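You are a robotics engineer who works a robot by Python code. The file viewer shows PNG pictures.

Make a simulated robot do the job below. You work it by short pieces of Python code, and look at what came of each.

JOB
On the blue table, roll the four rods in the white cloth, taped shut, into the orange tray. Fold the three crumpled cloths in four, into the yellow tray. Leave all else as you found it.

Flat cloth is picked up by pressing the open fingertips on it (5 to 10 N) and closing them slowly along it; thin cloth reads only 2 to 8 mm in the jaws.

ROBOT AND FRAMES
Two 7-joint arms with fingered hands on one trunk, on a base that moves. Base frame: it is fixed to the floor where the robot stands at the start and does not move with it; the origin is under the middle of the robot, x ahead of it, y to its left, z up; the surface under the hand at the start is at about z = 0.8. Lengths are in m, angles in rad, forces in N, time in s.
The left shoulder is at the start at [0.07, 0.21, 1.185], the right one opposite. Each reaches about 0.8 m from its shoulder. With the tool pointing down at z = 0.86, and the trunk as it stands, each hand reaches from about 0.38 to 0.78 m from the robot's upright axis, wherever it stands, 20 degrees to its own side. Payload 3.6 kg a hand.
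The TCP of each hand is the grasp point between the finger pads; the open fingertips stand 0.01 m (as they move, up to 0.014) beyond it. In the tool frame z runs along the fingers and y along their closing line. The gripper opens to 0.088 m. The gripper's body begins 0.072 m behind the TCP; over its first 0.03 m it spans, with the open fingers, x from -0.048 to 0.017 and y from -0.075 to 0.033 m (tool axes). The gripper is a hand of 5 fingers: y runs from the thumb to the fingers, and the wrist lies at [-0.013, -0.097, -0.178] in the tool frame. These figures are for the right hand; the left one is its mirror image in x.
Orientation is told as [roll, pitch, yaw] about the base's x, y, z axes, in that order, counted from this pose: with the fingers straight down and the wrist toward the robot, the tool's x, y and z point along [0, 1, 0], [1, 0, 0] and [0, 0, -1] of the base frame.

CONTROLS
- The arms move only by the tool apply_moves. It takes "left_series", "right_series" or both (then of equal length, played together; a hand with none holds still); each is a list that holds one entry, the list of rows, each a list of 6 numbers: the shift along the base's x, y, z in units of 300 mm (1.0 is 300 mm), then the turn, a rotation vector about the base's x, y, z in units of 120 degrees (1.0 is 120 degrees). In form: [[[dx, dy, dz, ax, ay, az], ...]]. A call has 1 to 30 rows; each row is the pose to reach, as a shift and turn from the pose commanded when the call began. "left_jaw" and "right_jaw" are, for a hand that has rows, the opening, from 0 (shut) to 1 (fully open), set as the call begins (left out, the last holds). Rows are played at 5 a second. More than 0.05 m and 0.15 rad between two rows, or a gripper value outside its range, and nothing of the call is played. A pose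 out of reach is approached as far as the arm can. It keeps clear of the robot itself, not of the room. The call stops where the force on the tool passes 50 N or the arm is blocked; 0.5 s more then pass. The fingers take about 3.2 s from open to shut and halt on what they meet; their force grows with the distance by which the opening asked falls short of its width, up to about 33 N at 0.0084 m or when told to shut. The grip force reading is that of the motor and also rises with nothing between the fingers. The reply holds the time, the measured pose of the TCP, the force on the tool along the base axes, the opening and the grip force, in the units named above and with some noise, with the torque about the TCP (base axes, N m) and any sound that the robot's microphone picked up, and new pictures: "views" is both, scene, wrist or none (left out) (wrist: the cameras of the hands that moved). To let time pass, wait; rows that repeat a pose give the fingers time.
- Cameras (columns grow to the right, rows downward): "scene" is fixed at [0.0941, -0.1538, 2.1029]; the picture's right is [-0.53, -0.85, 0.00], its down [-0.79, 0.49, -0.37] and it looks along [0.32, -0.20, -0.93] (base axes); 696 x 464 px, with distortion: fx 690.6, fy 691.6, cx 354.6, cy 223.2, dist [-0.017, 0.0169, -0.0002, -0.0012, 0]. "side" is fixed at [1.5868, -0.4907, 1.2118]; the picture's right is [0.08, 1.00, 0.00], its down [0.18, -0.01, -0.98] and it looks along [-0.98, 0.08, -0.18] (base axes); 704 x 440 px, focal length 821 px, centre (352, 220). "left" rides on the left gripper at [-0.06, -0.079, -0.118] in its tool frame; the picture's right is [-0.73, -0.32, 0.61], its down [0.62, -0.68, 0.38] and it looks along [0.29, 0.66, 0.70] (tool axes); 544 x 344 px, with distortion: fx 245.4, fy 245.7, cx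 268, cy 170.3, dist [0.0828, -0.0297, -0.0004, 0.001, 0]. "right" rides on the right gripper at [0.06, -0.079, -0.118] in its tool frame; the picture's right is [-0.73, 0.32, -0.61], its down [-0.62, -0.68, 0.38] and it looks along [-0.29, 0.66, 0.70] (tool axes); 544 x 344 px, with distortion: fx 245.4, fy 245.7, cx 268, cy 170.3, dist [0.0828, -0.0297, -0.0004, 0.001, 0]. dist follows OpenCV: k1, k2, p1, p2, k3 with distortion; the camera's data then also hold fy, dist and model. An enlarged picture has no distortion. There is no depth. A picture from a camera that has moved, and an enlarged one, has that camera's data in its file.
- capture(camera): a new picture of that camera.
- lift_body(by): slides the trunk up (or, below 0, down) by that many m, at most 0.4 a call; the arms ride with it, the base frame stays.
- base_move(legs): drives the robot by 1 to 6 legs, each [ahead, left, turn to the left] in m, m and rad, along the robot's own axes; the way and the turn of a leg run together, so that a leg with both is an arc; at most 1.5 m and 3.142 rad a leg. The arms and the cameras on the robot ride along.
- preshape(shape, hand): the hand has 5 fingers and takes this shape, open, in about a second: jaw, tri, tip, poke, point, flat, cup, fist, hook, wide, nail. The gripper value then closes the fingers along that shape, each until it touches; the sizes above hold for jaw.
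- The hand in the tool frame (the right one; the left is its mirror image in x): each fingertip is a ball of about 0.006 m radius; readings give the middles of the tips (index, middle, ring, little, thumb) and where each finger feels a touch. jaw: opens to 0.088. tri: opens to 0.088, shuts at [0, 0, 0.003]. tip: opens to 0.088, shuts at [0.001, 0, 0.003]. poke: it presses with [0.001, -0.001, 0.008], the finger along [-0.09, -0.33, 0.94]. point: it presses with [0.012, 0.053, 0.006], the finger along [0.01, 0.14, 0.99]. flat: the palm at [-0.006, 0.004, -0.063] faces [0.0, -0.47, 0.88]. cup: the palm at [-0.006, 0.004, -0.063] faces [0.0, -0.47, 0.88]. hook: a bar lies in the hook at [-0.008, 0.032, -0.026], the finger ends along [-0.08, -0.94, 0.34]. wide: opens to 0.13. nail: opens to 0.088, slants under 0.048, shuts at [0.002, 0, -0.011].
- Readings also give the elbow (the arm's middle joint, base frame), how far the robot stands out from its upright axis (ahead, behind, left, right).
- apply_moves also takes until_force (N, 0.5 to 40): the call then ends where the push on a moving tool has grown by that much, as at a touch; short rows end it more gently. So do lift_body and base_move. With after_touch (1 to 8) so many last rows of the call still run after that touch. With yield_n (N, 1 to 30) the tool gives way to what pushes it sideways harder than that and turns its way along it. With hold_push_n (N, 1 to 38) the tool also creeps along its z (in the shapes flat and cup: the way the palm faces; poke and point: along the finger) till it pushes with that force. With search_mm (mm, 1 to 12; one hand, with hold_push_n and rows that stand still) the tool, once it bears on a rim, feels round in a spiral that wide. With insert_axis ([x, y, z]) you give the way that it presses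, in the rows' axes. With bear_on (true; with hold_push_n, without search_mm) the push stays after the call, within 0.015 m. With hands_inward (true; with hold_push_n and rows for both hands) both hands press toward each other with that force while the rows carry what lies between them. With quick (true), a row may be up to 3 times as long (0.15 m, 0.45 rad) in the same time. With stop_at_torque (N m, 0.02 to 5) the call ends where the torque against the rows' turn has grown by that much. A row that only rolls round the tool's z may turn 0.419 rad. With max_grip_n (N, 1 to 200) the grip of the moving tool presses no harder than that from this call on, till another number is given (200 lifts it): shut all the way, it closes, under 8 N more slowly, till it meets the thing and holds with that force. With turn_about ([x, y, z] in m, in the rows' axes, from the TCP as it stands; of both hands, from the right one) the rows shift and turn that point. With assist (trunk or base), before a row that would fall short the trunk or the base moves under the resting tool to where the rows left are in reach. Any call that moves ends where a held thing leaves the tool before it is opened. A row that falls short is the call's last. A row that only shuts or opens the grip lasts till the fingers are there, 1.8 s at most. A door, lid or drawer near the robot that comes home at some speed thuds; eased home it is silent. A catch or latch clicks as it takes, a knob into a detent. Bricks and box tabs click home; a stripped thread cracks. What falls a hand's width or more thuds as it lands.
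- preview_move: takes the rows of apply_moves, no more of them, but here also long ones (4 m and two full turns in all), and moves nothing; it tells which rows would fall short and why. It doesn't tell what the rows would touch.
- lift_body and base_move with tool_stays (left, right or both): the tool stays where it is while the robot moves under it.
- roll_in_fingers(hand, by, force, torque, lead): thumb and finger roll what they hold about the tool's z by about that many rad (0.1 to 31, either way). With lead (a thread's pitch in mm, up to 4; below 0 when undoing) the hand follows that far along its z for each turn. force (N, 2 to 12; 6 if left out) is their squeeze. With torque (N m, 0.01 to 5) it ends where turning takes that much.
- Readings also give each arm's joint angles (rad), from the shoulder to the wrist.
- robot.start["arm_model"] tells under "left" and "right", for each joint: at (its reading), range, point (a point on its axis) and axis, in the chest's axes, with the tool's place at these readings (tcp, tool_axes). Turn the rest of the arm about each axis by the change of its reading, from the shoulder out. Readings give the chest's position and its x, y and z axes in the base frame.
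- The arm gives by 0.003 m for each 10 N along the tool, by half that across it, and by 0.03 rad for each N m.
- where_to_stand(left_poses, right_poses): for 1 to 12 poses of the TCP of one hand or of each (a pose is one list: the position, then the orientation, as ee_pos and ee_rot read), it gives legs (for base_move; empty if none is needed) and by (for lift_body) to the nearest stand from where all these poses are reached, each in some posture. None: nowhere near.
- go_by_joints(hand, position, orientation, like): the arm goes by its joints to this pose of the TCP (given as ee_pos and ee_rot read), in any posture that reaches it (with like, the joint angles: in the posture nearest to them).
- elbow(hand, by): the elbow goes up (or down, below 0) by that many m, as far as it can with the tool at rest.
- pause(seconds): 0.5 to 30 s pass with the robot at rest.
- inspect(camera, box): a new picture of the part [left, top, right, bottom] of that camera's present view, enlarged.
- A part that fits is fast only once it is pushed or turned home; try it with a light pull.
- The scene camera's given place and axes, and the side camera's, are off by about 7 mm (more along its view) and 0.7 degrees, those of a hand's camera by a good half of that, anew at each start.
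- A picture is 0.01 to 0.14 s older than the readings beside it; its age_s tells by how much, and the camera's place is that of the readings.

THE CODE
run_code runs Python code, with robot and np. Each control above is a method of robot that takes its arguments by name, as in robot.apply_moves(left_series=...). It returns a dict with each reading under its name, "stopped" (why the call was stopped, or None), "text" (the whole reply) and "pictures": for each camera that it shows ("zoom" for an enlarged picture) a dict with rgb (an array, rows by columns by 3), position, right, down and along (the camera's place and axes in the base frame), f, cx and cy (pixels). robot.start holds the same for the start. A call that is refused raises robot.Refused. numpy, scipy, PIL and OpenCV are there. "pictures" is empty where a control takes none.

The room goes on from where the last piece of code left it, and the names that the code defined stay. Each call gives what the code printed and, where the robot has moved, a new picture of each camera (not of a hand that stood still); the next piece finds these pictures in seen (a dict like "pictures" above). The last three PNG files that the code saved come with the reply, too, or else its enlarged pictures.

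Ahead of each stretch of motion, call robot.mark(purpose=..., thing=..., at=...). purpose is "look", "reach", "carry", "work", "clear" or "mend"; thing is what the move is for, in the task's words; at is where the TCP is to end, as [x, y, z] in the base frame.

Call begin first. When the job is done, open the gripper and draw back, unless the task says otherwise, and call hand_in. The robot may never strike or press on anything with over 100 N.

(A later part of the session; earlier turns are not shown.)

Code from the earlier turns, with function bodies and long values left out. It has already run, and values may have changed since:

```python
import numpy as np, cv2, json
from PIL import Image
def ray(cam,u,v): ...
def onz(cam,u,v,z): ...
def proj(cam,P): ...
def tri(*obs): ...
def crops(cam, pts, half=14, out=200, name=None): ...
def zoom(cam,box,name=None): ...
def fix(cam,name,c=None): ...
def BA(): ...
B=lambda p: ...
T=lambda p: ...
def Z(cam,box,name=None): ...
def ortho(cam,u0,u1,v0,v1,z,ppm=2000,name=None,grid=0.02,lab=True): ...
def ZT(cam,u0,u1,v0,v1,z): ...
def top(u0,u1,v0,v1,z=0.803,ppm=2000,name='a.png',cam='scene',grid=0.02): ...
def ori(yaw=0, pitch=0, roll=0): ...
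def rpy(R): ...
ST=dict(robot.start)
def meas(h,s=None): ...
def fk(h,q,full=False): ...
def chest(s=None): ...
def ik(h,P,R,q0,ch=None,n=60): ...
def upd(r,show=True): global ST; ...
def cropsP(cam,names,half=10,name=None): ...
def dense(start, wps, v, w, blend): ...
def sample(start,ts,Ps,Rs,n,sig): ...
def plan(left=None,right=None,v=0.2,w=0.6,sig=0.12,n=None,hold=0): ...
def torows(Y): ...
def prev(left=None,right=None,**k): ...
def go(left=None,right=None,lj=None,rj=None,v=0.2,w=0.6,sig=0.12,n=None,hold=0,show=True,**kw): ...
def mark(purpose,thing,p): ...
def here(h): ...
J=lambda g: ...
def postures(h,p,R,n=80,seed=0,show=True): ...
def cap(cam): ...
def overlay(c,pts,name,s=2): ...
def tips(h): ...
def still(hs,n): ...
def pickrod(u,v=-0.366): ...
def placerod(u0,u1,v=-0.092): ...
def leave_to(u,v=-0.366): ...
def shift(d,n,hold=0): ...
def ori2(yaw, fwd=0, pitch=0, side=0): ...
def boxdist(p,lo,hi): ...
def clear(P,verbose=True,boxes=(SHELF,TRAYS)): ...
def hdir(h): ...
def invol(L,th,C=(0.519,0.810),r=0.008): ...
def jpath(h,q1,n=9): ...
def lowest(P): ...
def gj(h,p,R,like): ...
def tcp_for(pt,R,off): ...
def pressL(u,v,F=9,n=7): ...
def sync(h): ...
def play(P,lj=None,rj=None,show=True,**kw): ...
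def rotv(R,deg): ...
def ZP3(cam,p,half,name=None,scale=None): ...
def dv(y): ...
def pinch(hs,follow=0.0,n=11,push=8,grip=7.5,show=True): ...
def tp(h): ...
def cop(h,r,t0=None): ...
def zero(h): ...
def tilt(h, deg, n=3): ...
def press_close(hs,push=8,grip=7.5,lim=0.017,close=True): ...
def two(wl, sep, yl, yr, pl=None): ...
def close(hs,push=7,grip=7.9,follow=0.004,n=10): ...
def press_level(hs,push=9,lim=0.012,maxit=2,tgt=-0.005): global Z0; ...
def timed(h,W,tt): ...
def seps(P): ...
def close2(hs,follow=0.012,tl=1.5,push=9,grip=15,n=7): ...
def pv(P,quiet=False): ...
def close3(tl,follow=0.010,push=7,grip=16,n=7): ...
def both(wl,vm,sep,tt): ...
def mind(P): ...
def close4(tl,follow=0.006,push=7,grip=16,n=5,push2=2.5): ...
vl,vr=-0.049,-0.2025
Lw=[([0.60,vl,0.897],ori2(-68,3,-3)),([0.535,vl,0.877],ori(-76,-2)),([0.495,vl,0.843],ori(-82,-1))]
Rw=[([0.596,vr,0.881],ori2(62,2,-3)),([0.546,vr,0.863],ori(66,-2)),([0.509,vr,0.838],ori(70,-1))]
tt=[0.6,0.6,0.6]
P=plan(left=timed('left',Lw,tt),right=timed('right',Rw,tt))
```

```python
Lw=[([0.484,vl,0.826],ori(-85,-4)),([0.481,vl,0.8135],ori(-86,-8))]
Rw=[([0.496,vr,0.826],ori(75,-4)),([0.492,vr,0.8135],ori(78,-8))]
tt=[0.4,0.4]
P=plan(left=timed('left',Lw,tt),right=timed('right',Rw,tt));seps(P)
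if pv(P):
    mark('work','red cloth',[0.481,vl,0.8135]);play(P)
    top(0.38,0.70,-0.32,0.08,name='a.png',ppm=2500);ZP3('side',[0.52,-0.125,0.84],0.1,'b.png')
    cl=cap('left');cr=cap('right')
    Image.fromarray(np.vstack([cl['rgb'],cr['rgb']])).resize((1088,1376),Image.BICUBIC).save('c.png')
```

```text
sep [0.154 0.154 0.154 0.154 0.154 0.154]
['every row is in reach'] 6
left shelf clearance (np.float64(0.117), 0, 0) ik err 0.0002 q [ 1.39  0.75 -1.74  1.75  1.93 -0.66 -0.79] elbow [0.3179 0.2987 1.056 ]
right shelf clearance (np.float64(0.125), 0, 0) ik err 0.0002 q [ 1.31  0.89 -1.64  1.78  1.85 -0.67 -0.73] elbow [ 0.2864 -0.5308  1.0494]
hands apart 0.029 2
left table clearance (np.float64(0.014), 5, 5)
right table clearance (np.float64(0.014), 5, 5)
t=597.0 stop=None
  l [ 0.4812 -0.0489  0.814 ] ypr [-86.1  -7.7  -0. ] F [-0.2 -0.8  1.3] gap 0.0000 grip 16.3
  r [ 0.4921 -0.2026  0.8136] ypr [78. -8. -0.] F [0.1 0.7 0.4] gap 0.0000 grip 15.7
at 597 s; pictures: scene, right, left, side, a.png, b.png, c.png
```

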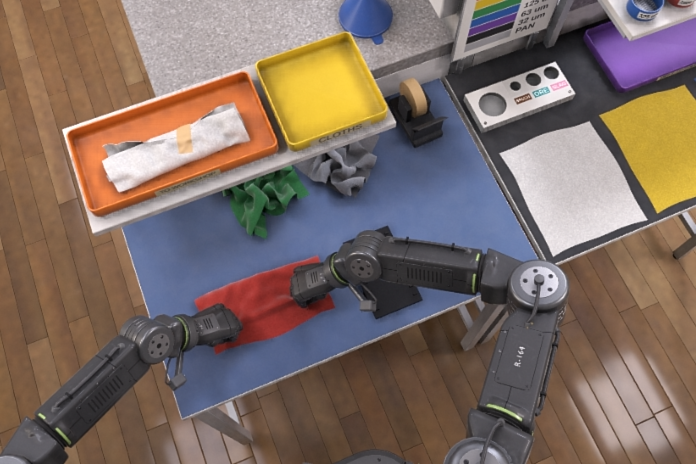

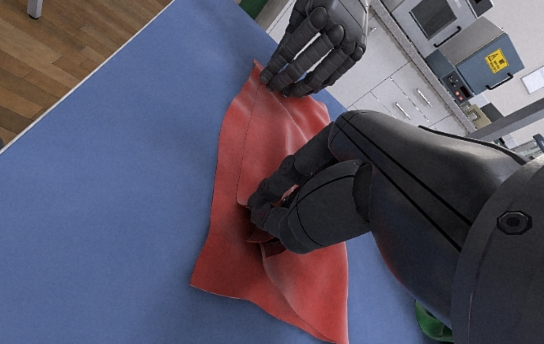

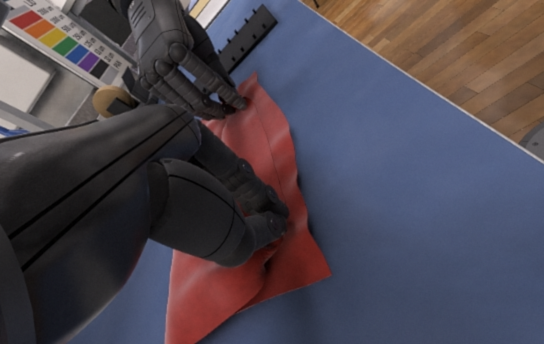

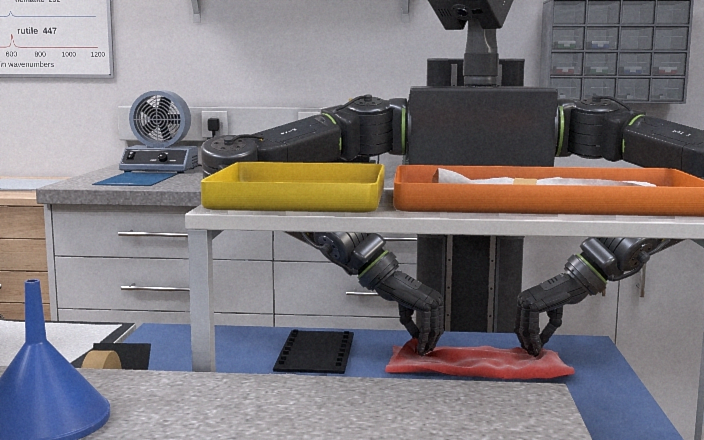

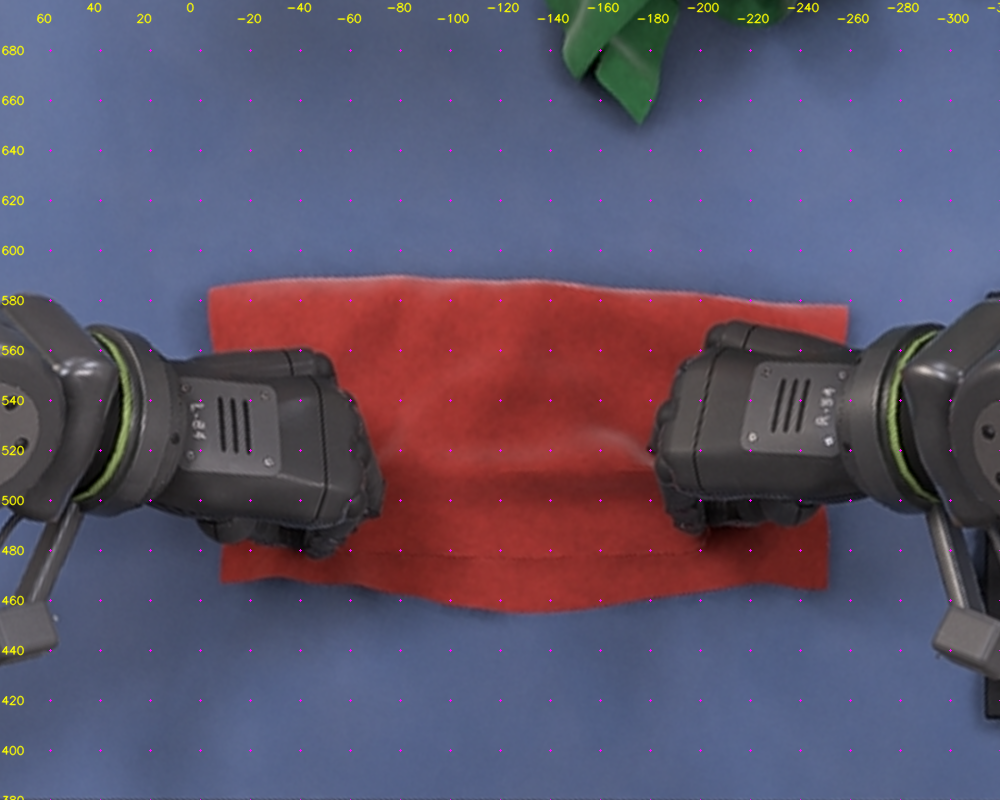

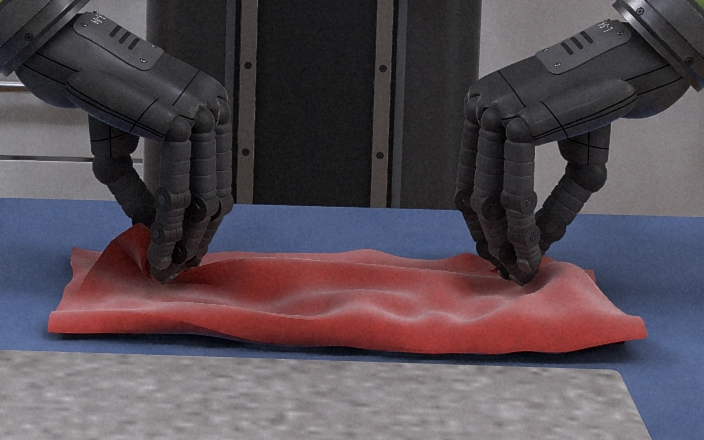

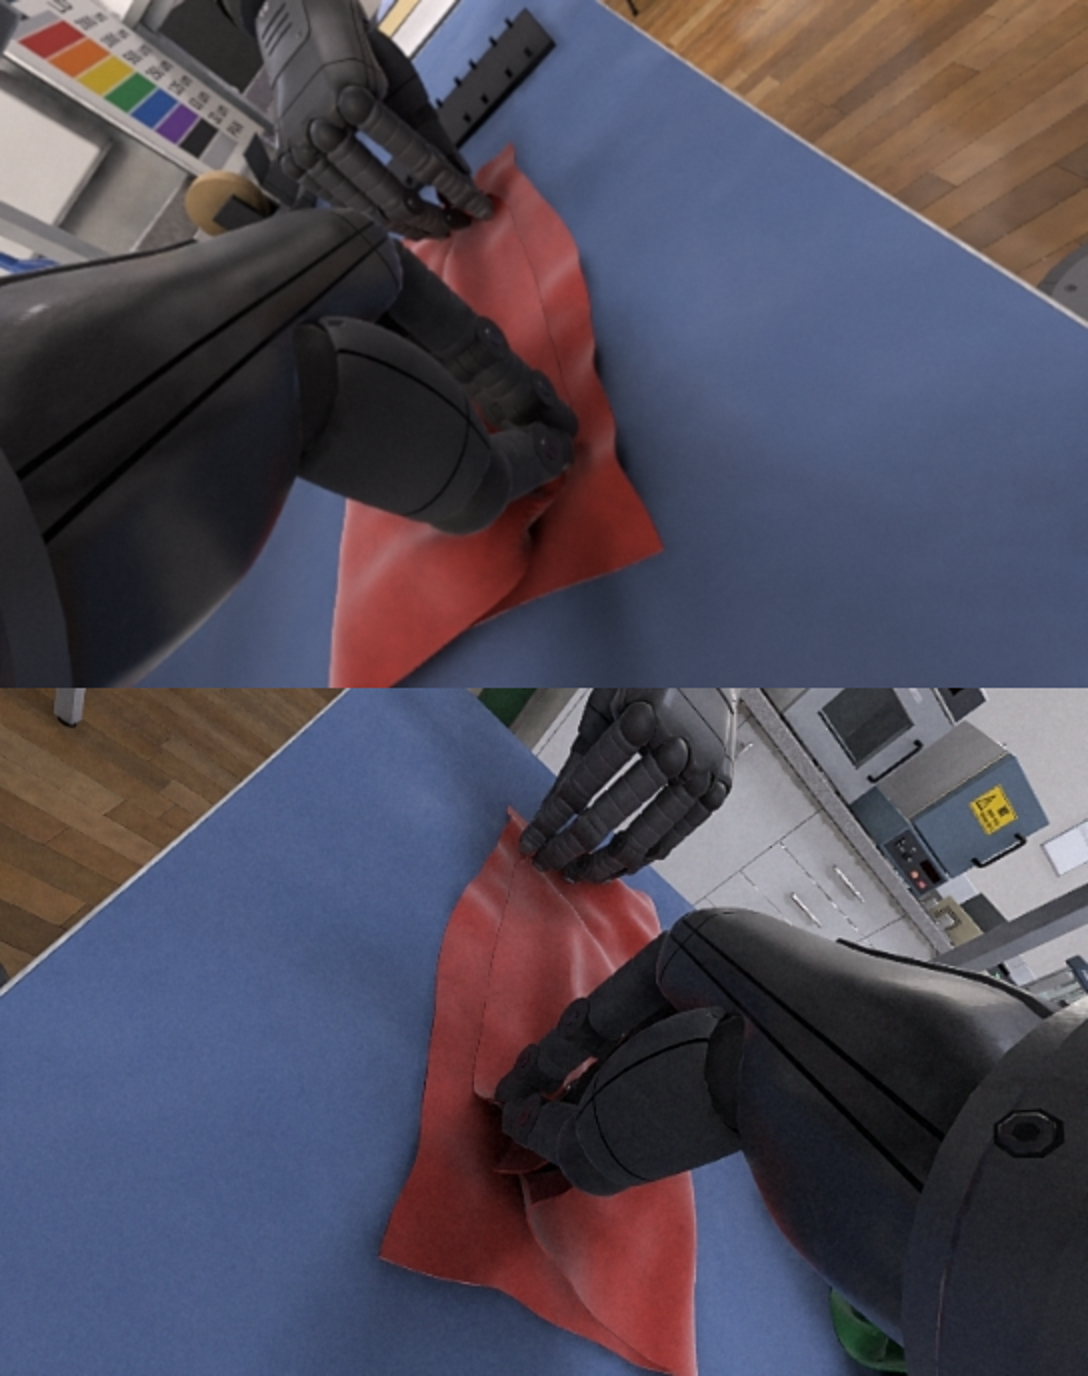

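```python
mark('work','red cloth',here('left')+np.array([0,0.02,0]))
P={h:shift(-hdir(h)*0.020,7) for h in('left','right')}
r=play(P,lj=J(0.044),rj=J(0.044),hold_push_n=2.5)
print(tp('left'),tp('right'))
ZP3('side',[0.52,-0.125,0.84],0.1,'b.png')
cl=cap('left');cr=cap('right')
Image.fromarray(np.vstack([cl['rgb'],cr['rgb']])).resize((1088,1376),Image.BICUBIC).save('c.png')
```

```text
t=599.0 stop=None
  l [ 0.479  -0.0298  0.8143] ypr [-86.2  -7.6   0. ] F [-0.2 -3.2  3.6] gap 0.0439 grip 0.1
  r [ 0.488  -0.2213  0.8141] ypr [78.1 -8.  -0. ] F [0.4 4.7 3.7] gap 0.0428 grip 0.0
[[ 0.4762 -0.0581  0.8148]
 [ 0.4895 -0.0571  0.8153]
 [ 0.5038 -0.0564  0.8176]
 [ 0.5175 -0.0555  0.8285]
 [ 0.4779 -0.0034  0.8075]] [[ 0.4889 -0.193   0.8151]
 [ 0.5022 -0.1957  0.8149]
 [ 0.5161 -0.1993  0.8176]
 [ 0.5291 -0.2013  0.8297]
 [ 0.4833 -0.2457  0.8082]]
at 599 s; pictures: scene, right, left, side, b.png, c.png
```

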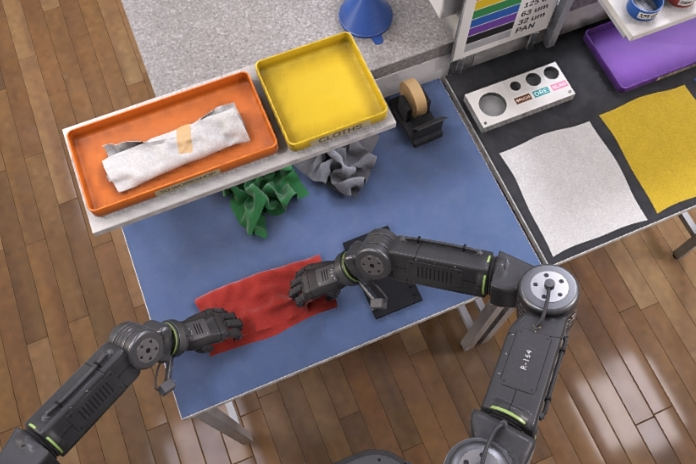

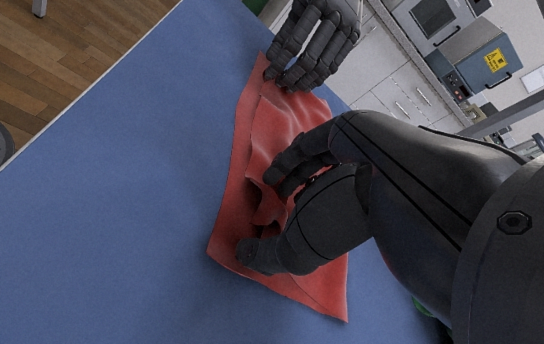

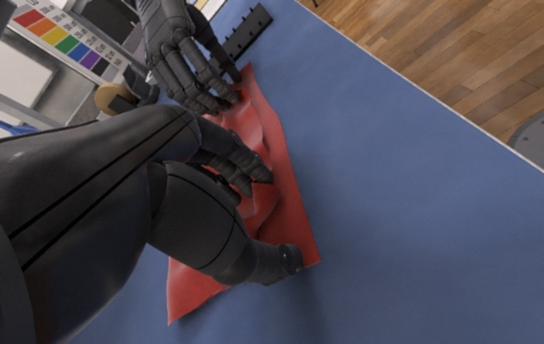

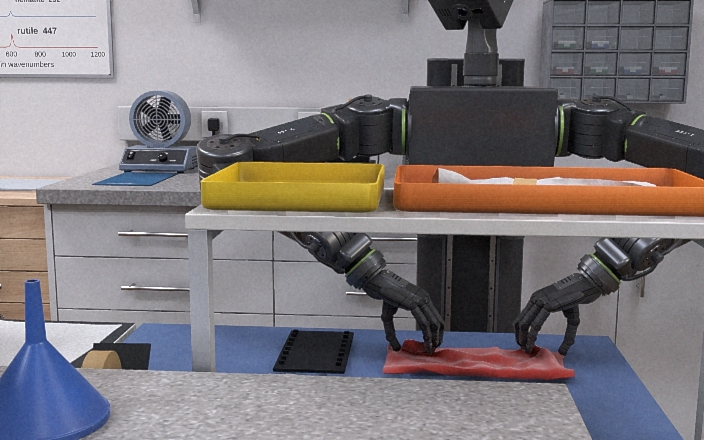

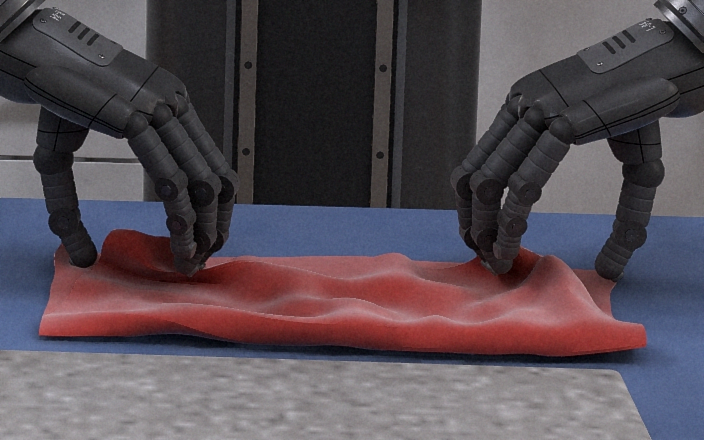

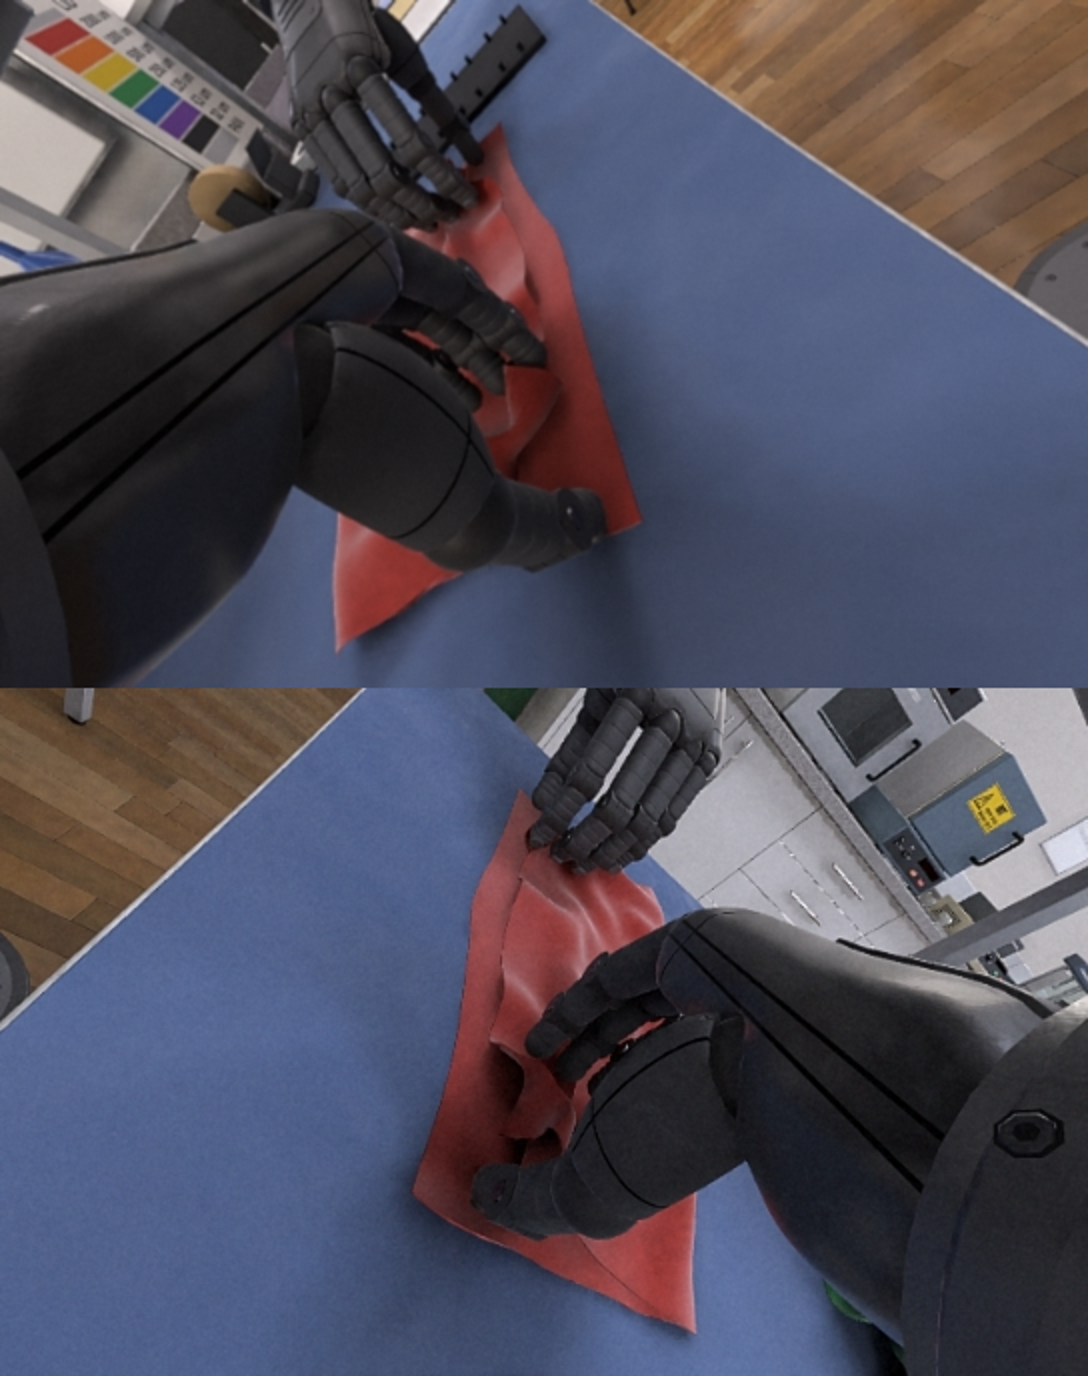

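```python
P=plan(left=[([0.479,-0.028,0.84],ori(-86,-6)),([0.48,0.04,0.875],ori(-88,-2))],right=[([0.488,-0.223,0.84],ori(80,-6)),([0.48,-0.28,0.875],ori(86,-2))],v=0.15)
if pv(P):
    mark('clear','red cloth',[0.48,0.04,0.875]);play(P)
    top(0.42,0.64,-0.29,0.03,name='a.png',ppm=3500);ZP3('side',[0.52,-0.125,0.82],0.09,'b.png')
    cl=cap('left');cr=cap('right')
    Image.fromarray(np.vstack([cl['rgb'],cr['rgb']])).resize((1088,1376),Image.BICUBIC).save('c.png')
```

```text
['every row is in reach'] 6
left shelf clearance (np.float64(0.125), 3, 0) ik err 0.0001 q [ 1.52  0.95 -1.68  1.81  2.01 -0.94 -0.87] elbow [0.2795 0.3435 1.0909]
right shelf clearance (np.float64(0.121), 5, 0) ik err 0.0001 q [ 1.42  1.05 -1.55  1.8   2.   -1.01 -0.93] elbow [ 0.2547 -0.561   1.0804]
hands apart 0.068 0
left table clearance (np.float64(0.019), 0, 5)
right table clearance (np.float64(0.019), 0, 5)
t=600.8 stop=None
  l [0.4805 0.0404 0.8749] ypr [-88.1  -2.1   0.2] F [ 0.4 -0.1 -0.1] gap 0.0452 grip 0.0
  r [ 0.4794 -0.2806  0.8748] ypr [86.1 -1.9  0. ] F [-0.   0.7 -0.5] gap 0.0432 grip 0.0
at 601 s; pictures: scene, right, left, side, a.png, b.png, c.png
```

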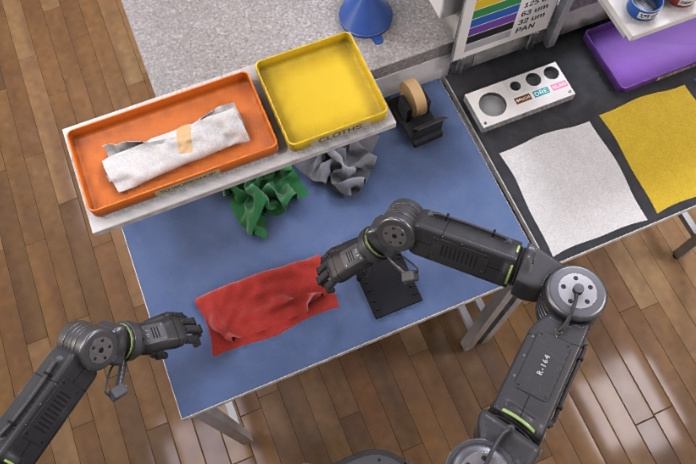

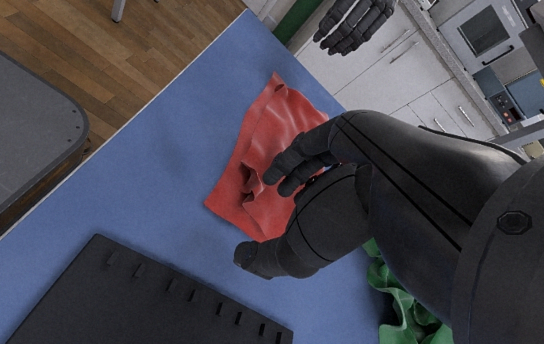

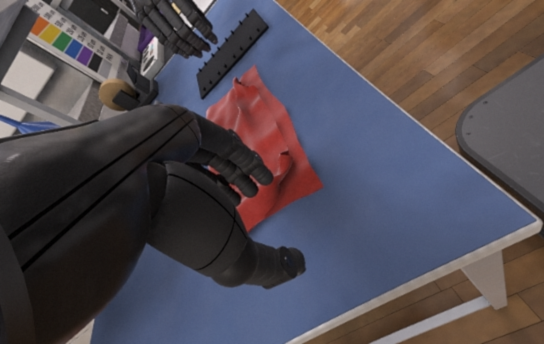

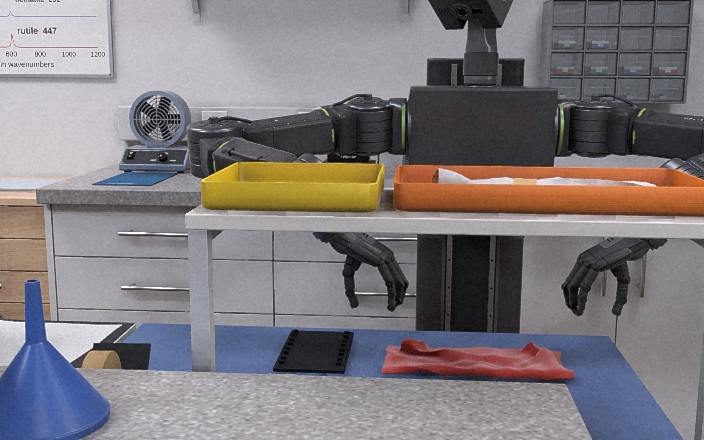

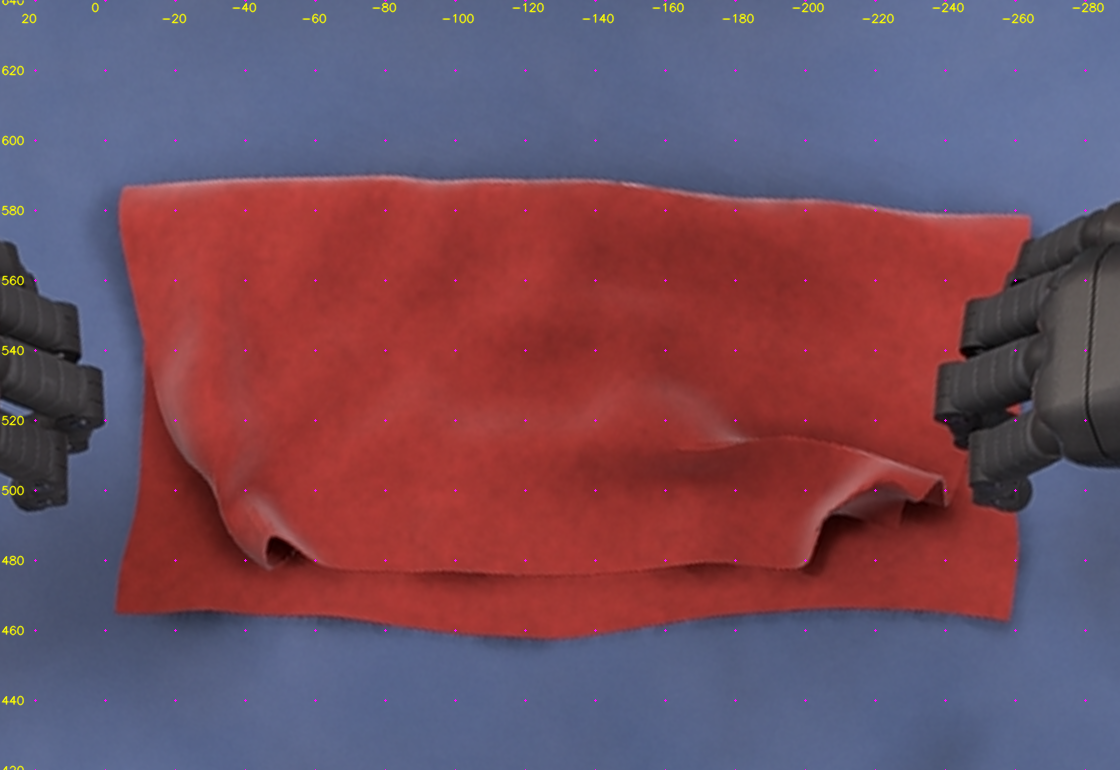

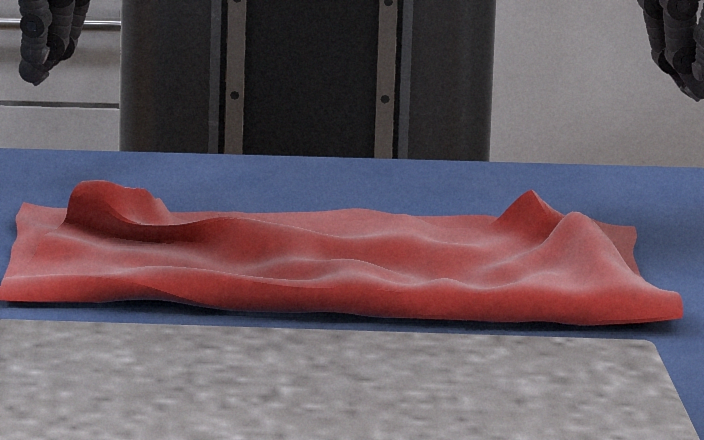

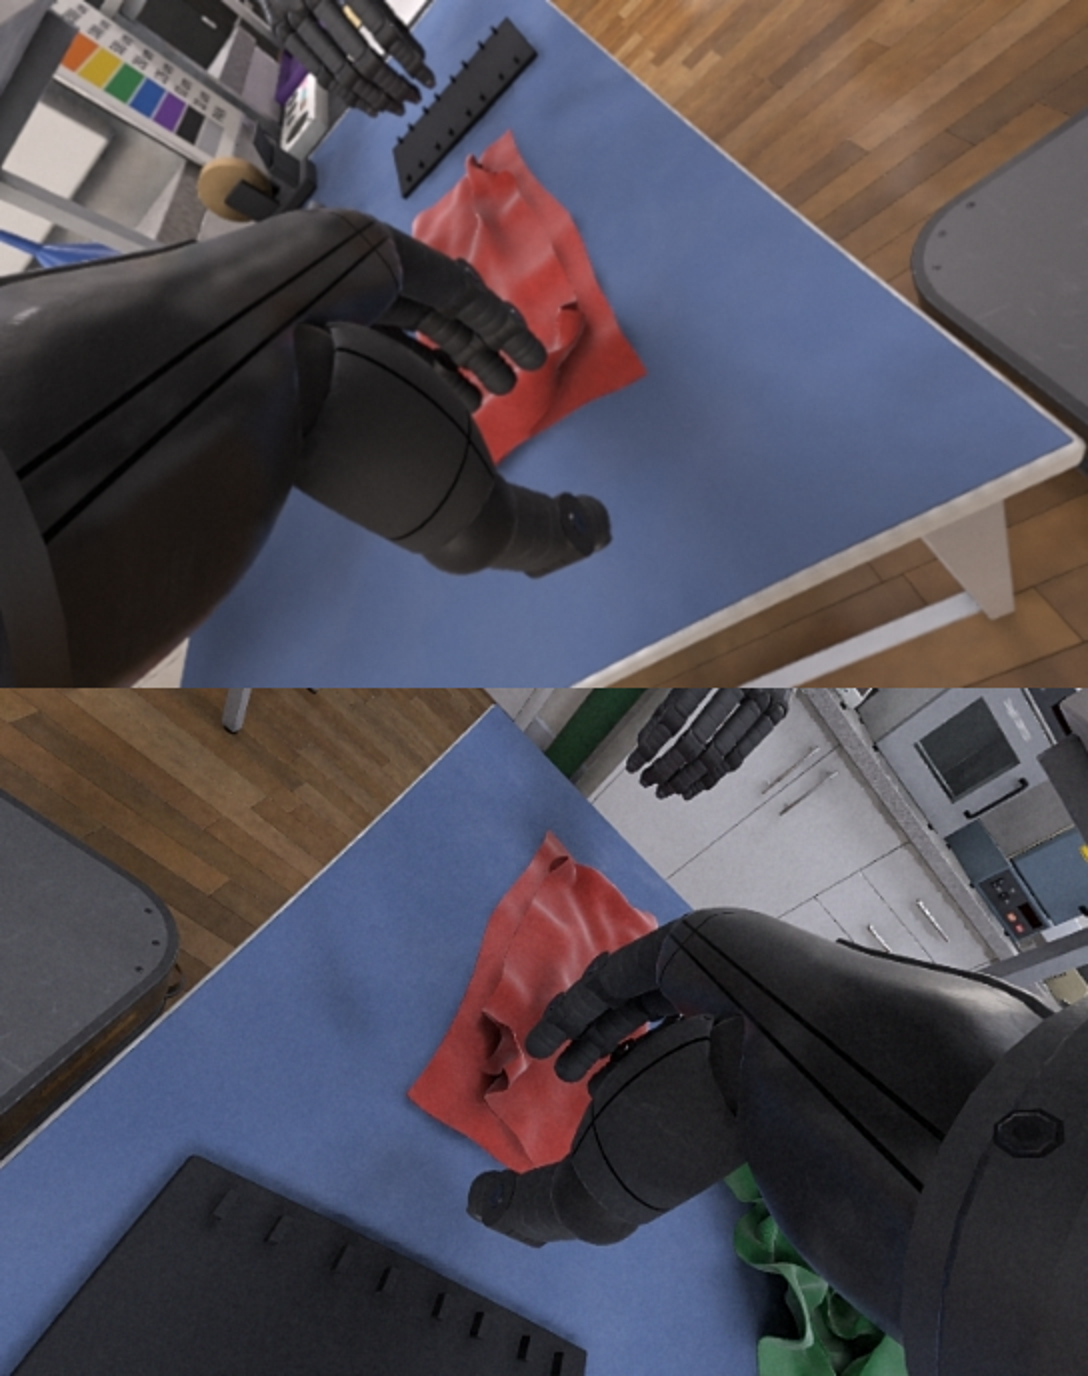

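```python
vm=-0.132
Lw=[([0.56,-0.03,0.875],ori(-89,-1)),([0.577,vm+0.01,0.85],ori(-90,-0.5)),([0.577,vm,0.830],ori(-90,-0.5))]
Rw=[([0.468,-0.21,0.872],ori(90,-1)),([0.466,vm-0.01,0.85],ori(93,-0.5)),([0.466,vm,0.830],ori(93,-0.5))]
P=plan(left=Lw,right=Rw,v=0.15)
print(mind(P))
if pv(P) or min(mind(P))>0.01:
    mark('reach','red cloth',[0.466,vm,0.812]);play(P,lj=J(0.038),rj=J(0.038))
    cl=cap('left');cr=cap('right')
    a=ortho(cl,0.54,0.62,-0.19,-0.07,0.806,6000,None,0.01);b=ortho(cr,0.43,0.51,-0.19,-0.07,0.803,6000,None,0.01)
    Image.fromarray(np.vstack([a,b])).save('a.png')
    print(tp('left'),tp('right'))
```

```text
[0.205 0.177 0.138 0.101 0.07  0.046 0.046 0.038 0.041 0.041]
['every row is in reach'] 10
left shelf clearance (np.float64(0.023), 7, 0) ik err 0.0001 q [ 1.43  0.26 -1.66  1.1   2.02 -0.94 -0.93] elbow [0.379  0.1627 1.06  ]
right shelf clearance (np.float64(0.122), 0, 0) ik err 0.0001 q [ 1.37  0.66 -1.63  1.77  1.77 -0.87 -0.67] elbow [ 0.3332 -0.476   1.0546]
hands apart 0.039 7
left table clearance (np.float64(0.025), 9, 5)
right table clearance (np.float64(0.025), 9, 5)
t=603.3 stop=None
  l [ 0.5781 -0.1314  0.8295] ypr [-89.8  -0.6   0.1] F [-0.4 -0.6 -0.5] gap 0.0384 grip 0.1
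  r [ 0.4657 -0.1323  0.8295] ypr [92.8 -0.6  0. ] F [-0.1 -0.2  0.2] gap 0.0386 grip 0.1
[[ 0.5726 -0.1556  0.8271]
 [ 0.5868 -0.156   0.8272]
 [ 0.601  -0.1571  0.8287]
 [ 0.6142 -0.1578  0.8398]
 [ 0.5784 -0.1066  0.8274]] [[ 0.4597 -0.108   0.827 ]
 [ 0.4736 -0.1077  0.8264]
 [ 0.4875 -0.1066  0.8289]
 [ 0.5    -0.1041  0.8408]
 [ 0.467  -0.158   0.826 ]]
at 603 s; pictures: scene, right, left, side, a.png
```

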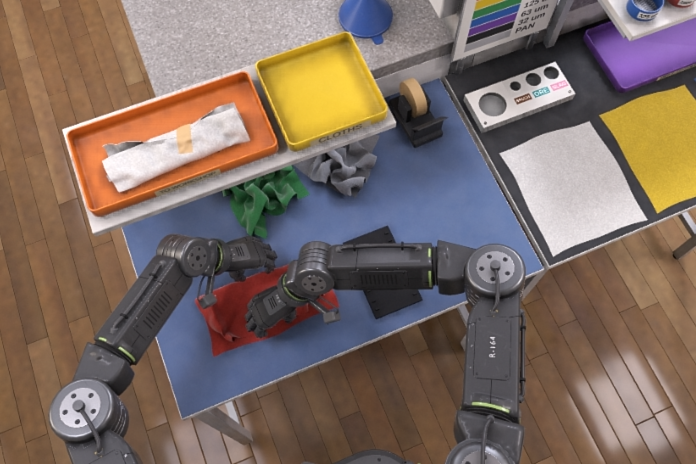

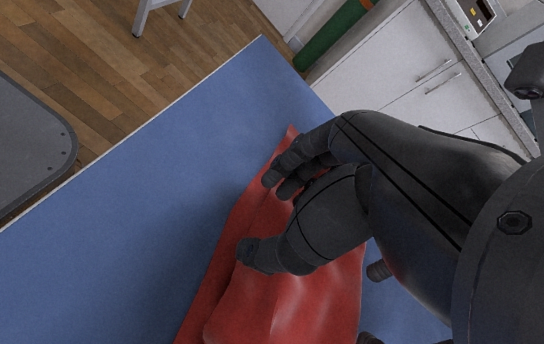

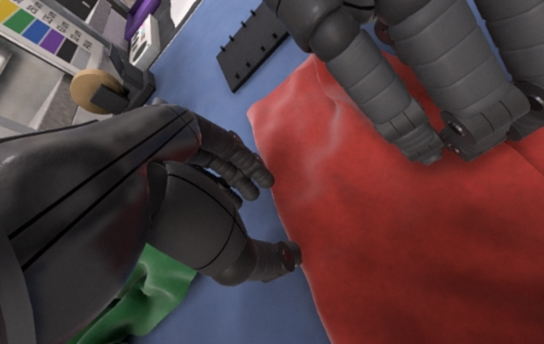

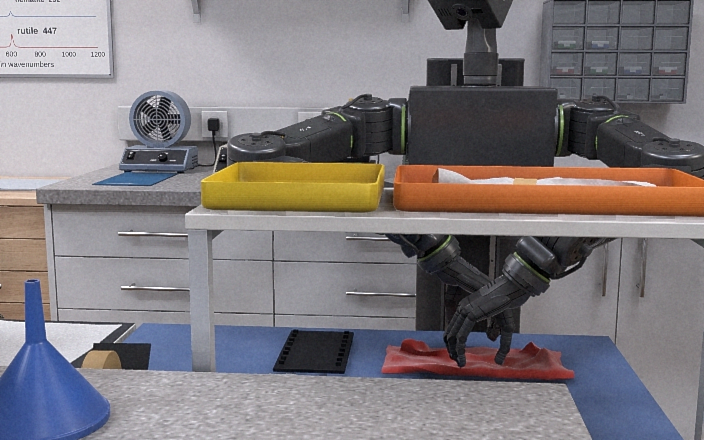

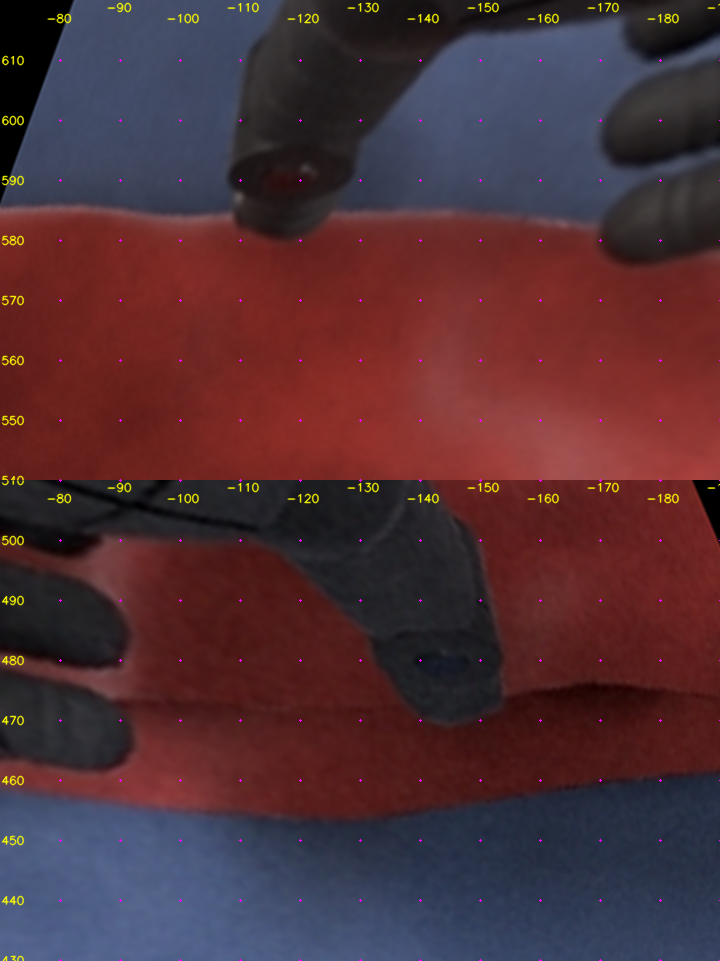

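```python
P=plan(left=[([0.574,vm,0.8135],ori(-90,-0.5))],right=[([0.4625,vm,0.8116],ori2(98,4,-0.5))],v=0.06)
print(mind(P))
mark('reach','red cloth',[0.4625,vm,0.8116]);play(P)
r=press_level(['left','right'],push=6.5,lim=0.02,maxit=1,tgt=-0.002)
print(tp('left'),tp('right'))
cl=cap('left');cr=cap('right')
a=ortho(cl,0.54,0.62,-0.19,-0.07,0.804,6000,None,0.01);b=ortho(cr,0.43,0.51,-0.19,-0.07,0.802,6000,None,0.01)
Image.fromarray(np.vstack([a,b])).save('a.png')
```

```text
[0.043 0.044 0.046 0.046]
t=604.4 stop=None
  l [ 0.5735 -0.1317  0.814 ] ypr [-89.8  -0.6   0.1] F [-0.4 -0.5  0.7] gap 0.0384 grip 0.1
  r [ 0.4625 -0.1324  0.8116] ypr [97.9  0.  -3.7] F [0.1 0.  0.4] gap 0.0386 grip 0.1
cop {'left': (array([0.0362, 0.0002]), np.float64(-2.4)), 'right': (array([ 0.0049, -0.0005]), np.float64(-6.1))} [None, [[0.0078, 0.0258, 0.0098], None, None, None, None]]
[[ 0.5688 -0.1561  0.8079]
 [ 0.5816 -0.1562  0.8087]
 [ 0.5958 -0.1574  0.8103]
 [ 0.6091 -0.158   0.8214]
 [ 0.5723 -0.1065  0.8087]] [[ 0.4542 -0.1086  0.8073]
 [ 0.4679 -0.1071  0.8076]
 [ 0.4815 -0.1048  0.8111]
 [ 0.4929 -0.1012  0.8238]
 [ 0.4658 -0.1578  0.8072]]
at 606 s; pictures: scene, right, left, side, a.png
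```

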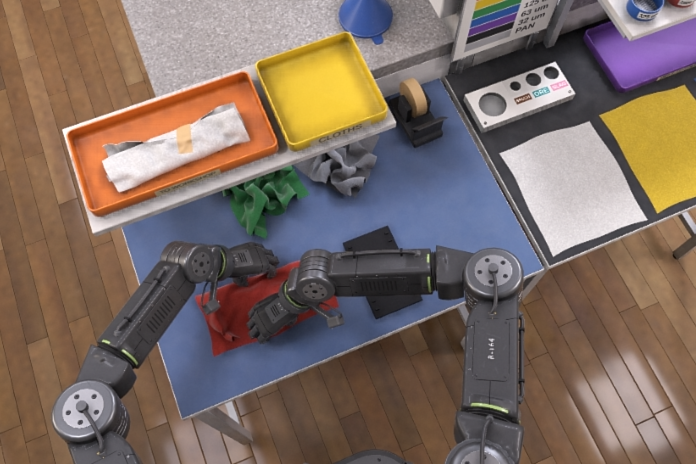

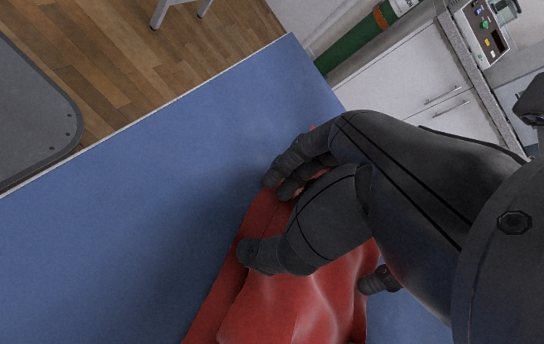

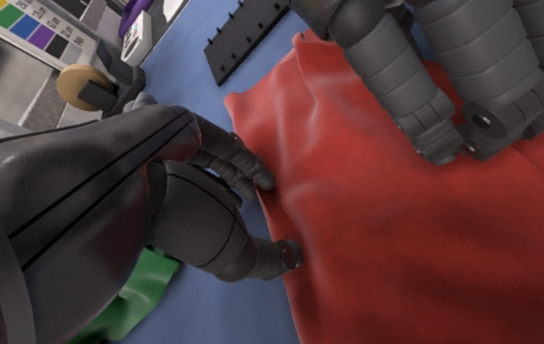

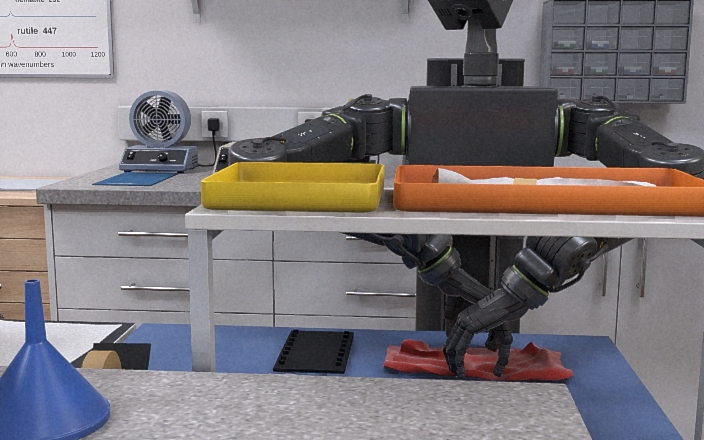

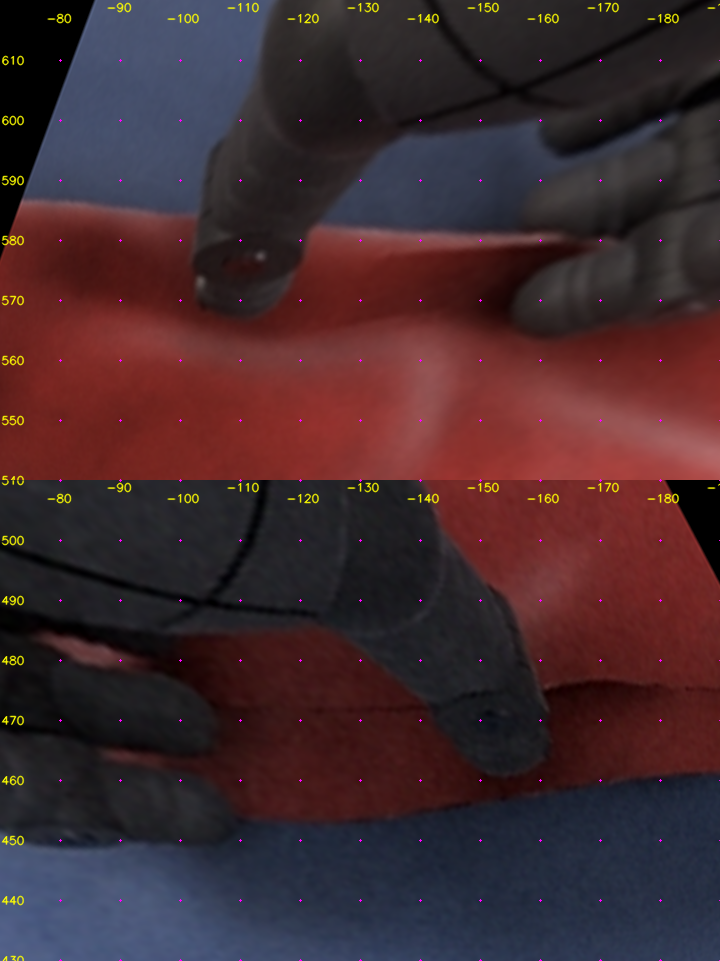

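```python
go(left=[([0.5735,vm,0.822],ori(-90,-0.5)),([0.5685,vm,0.821],ori(-90,-0.5)),([0.5685,vm,0.8115],ori(-90,-0.5))],v=0.05,sig=0.06)
r=press_level(['left'],push=6.5,lim=0.02,maxit=1,tgt=-0.002)
print(tp('left'),ST['left_ft_force'],ST['right_ft_force'])
cl=cap('left')
ortho(cl,0.54,0.62,-0.19,-0.07,0.804,6000,'a.png',0.01);
```

```text
t=607.3 stop=None
  l [ 0.569  -0.1321  0.8118] ypr [-89.8  -0.6   0.1] F [-0.1 -0.4 -0.1] gap 0.0389 grip 0.1
  r [ 0.4623 -0.1323  0.8106] ypr [97.9 -0.3 -3.8] F [0.9 0.6 6.5] gap 0.0384 grip 0.1
   ['right_touch: [[0.0076, 0.0257, 0.0096], -, -, -, -]']
cop {'left': (array([-0.0025, -0.028 ]), np.float64(-7.5))} [None]
cop {'left': (array([-0.0019, -0.0019]), np.float64(-7.5))} [None]
[[ 0.5639 -0.1564  0.8066]
 [ 0.5775 -0.1569  0.8084]
 [ 0.5917 -0.1581  0.8098]
 [ 0.605  -0.159   0.8209]
 [ 0.5695 -0.1061  0.8087]] [0.0, 0.0, 7.4] [-1.2, 0.2, 6.0]
at 609 s; pictures: scene, left, side, a.png
```

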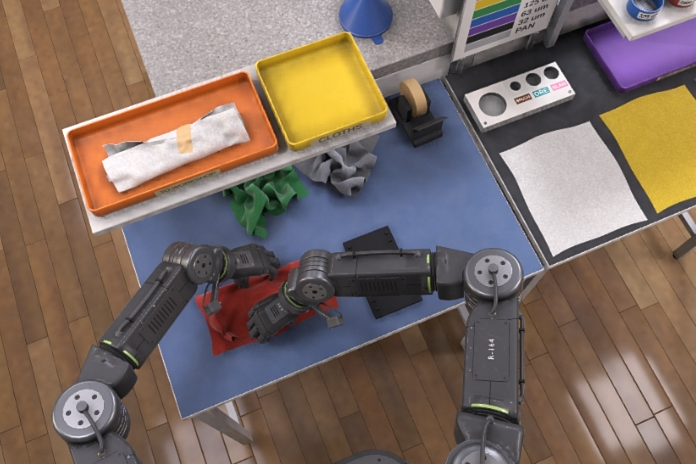

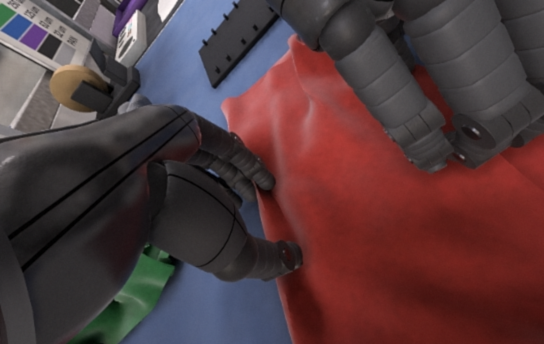

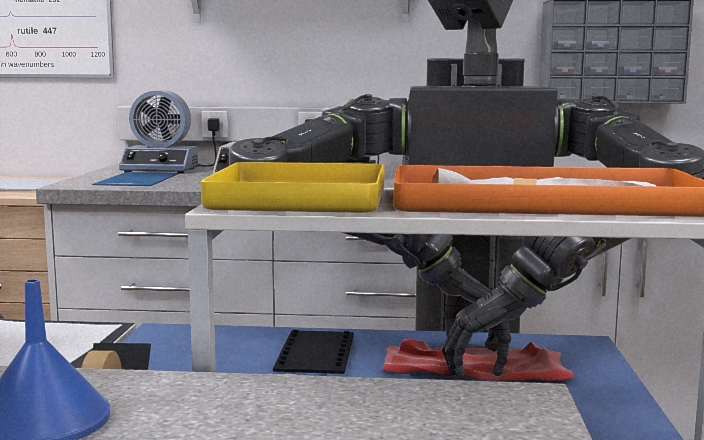

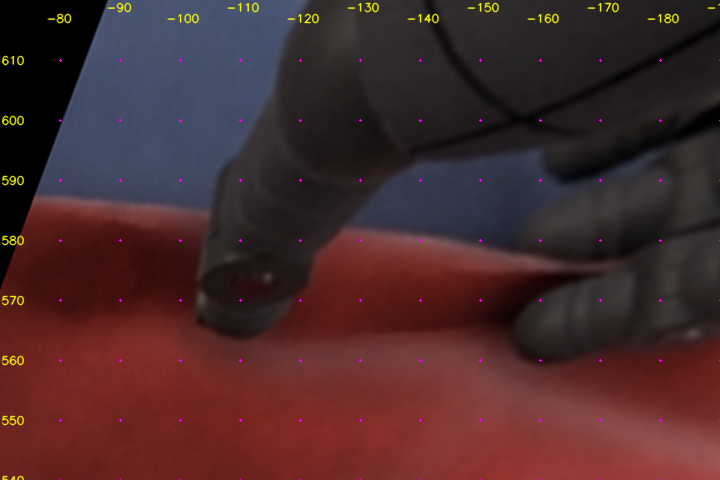

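```python
mark('work','red cloth',here('right'))
r=close4({'left':(0,0.4),'right':(0,0.4)},follow=0.005,push=5.5)
ZP3('side',[0.52,-0.125,0.82],0.09,'b.png')
cl=cap('left');cr=cap('right')
Image.fromarray(np.vstack([cl['rgb'],cr['rgb']])).resize((1088,1376),Image.BICUBIC).save('c.png')
```

```text
{'left': ([[0.0054, 0.0038], [0.0051, 0.0042], [-0.0101, 0.0027]], 0.1), 'right': ([[0.0091, 0.0041], [0.0037, 0.0039], [-0.0153, 0.0041]], 0.1)}
{'left': ([[-0.002, 0.0014], [-0.0017, 0.0037], [0.0045, -0.0007]], 16.4), 'right': ([[-0.0004, 0.0032], [-0.0034, 0.0027], [-0.0029, -0.0004]], 15.9)}
t=612.2 stop=None
  l [ 0.5688 -0.1372  0.811 ] ypr [-90.2   0.   -0.1] F [-0.3 -0.7  2.9] gap 0.0000 grip 16.4
  r [ 0.4617 -0.128   0.8102] ypr [98.  -0.2 -4.1] F [0.1 0.8 1.2] gap 0.0000 grip 15.9
at 613 s; pictures: scene, right, left, side, b.png, c.png
```

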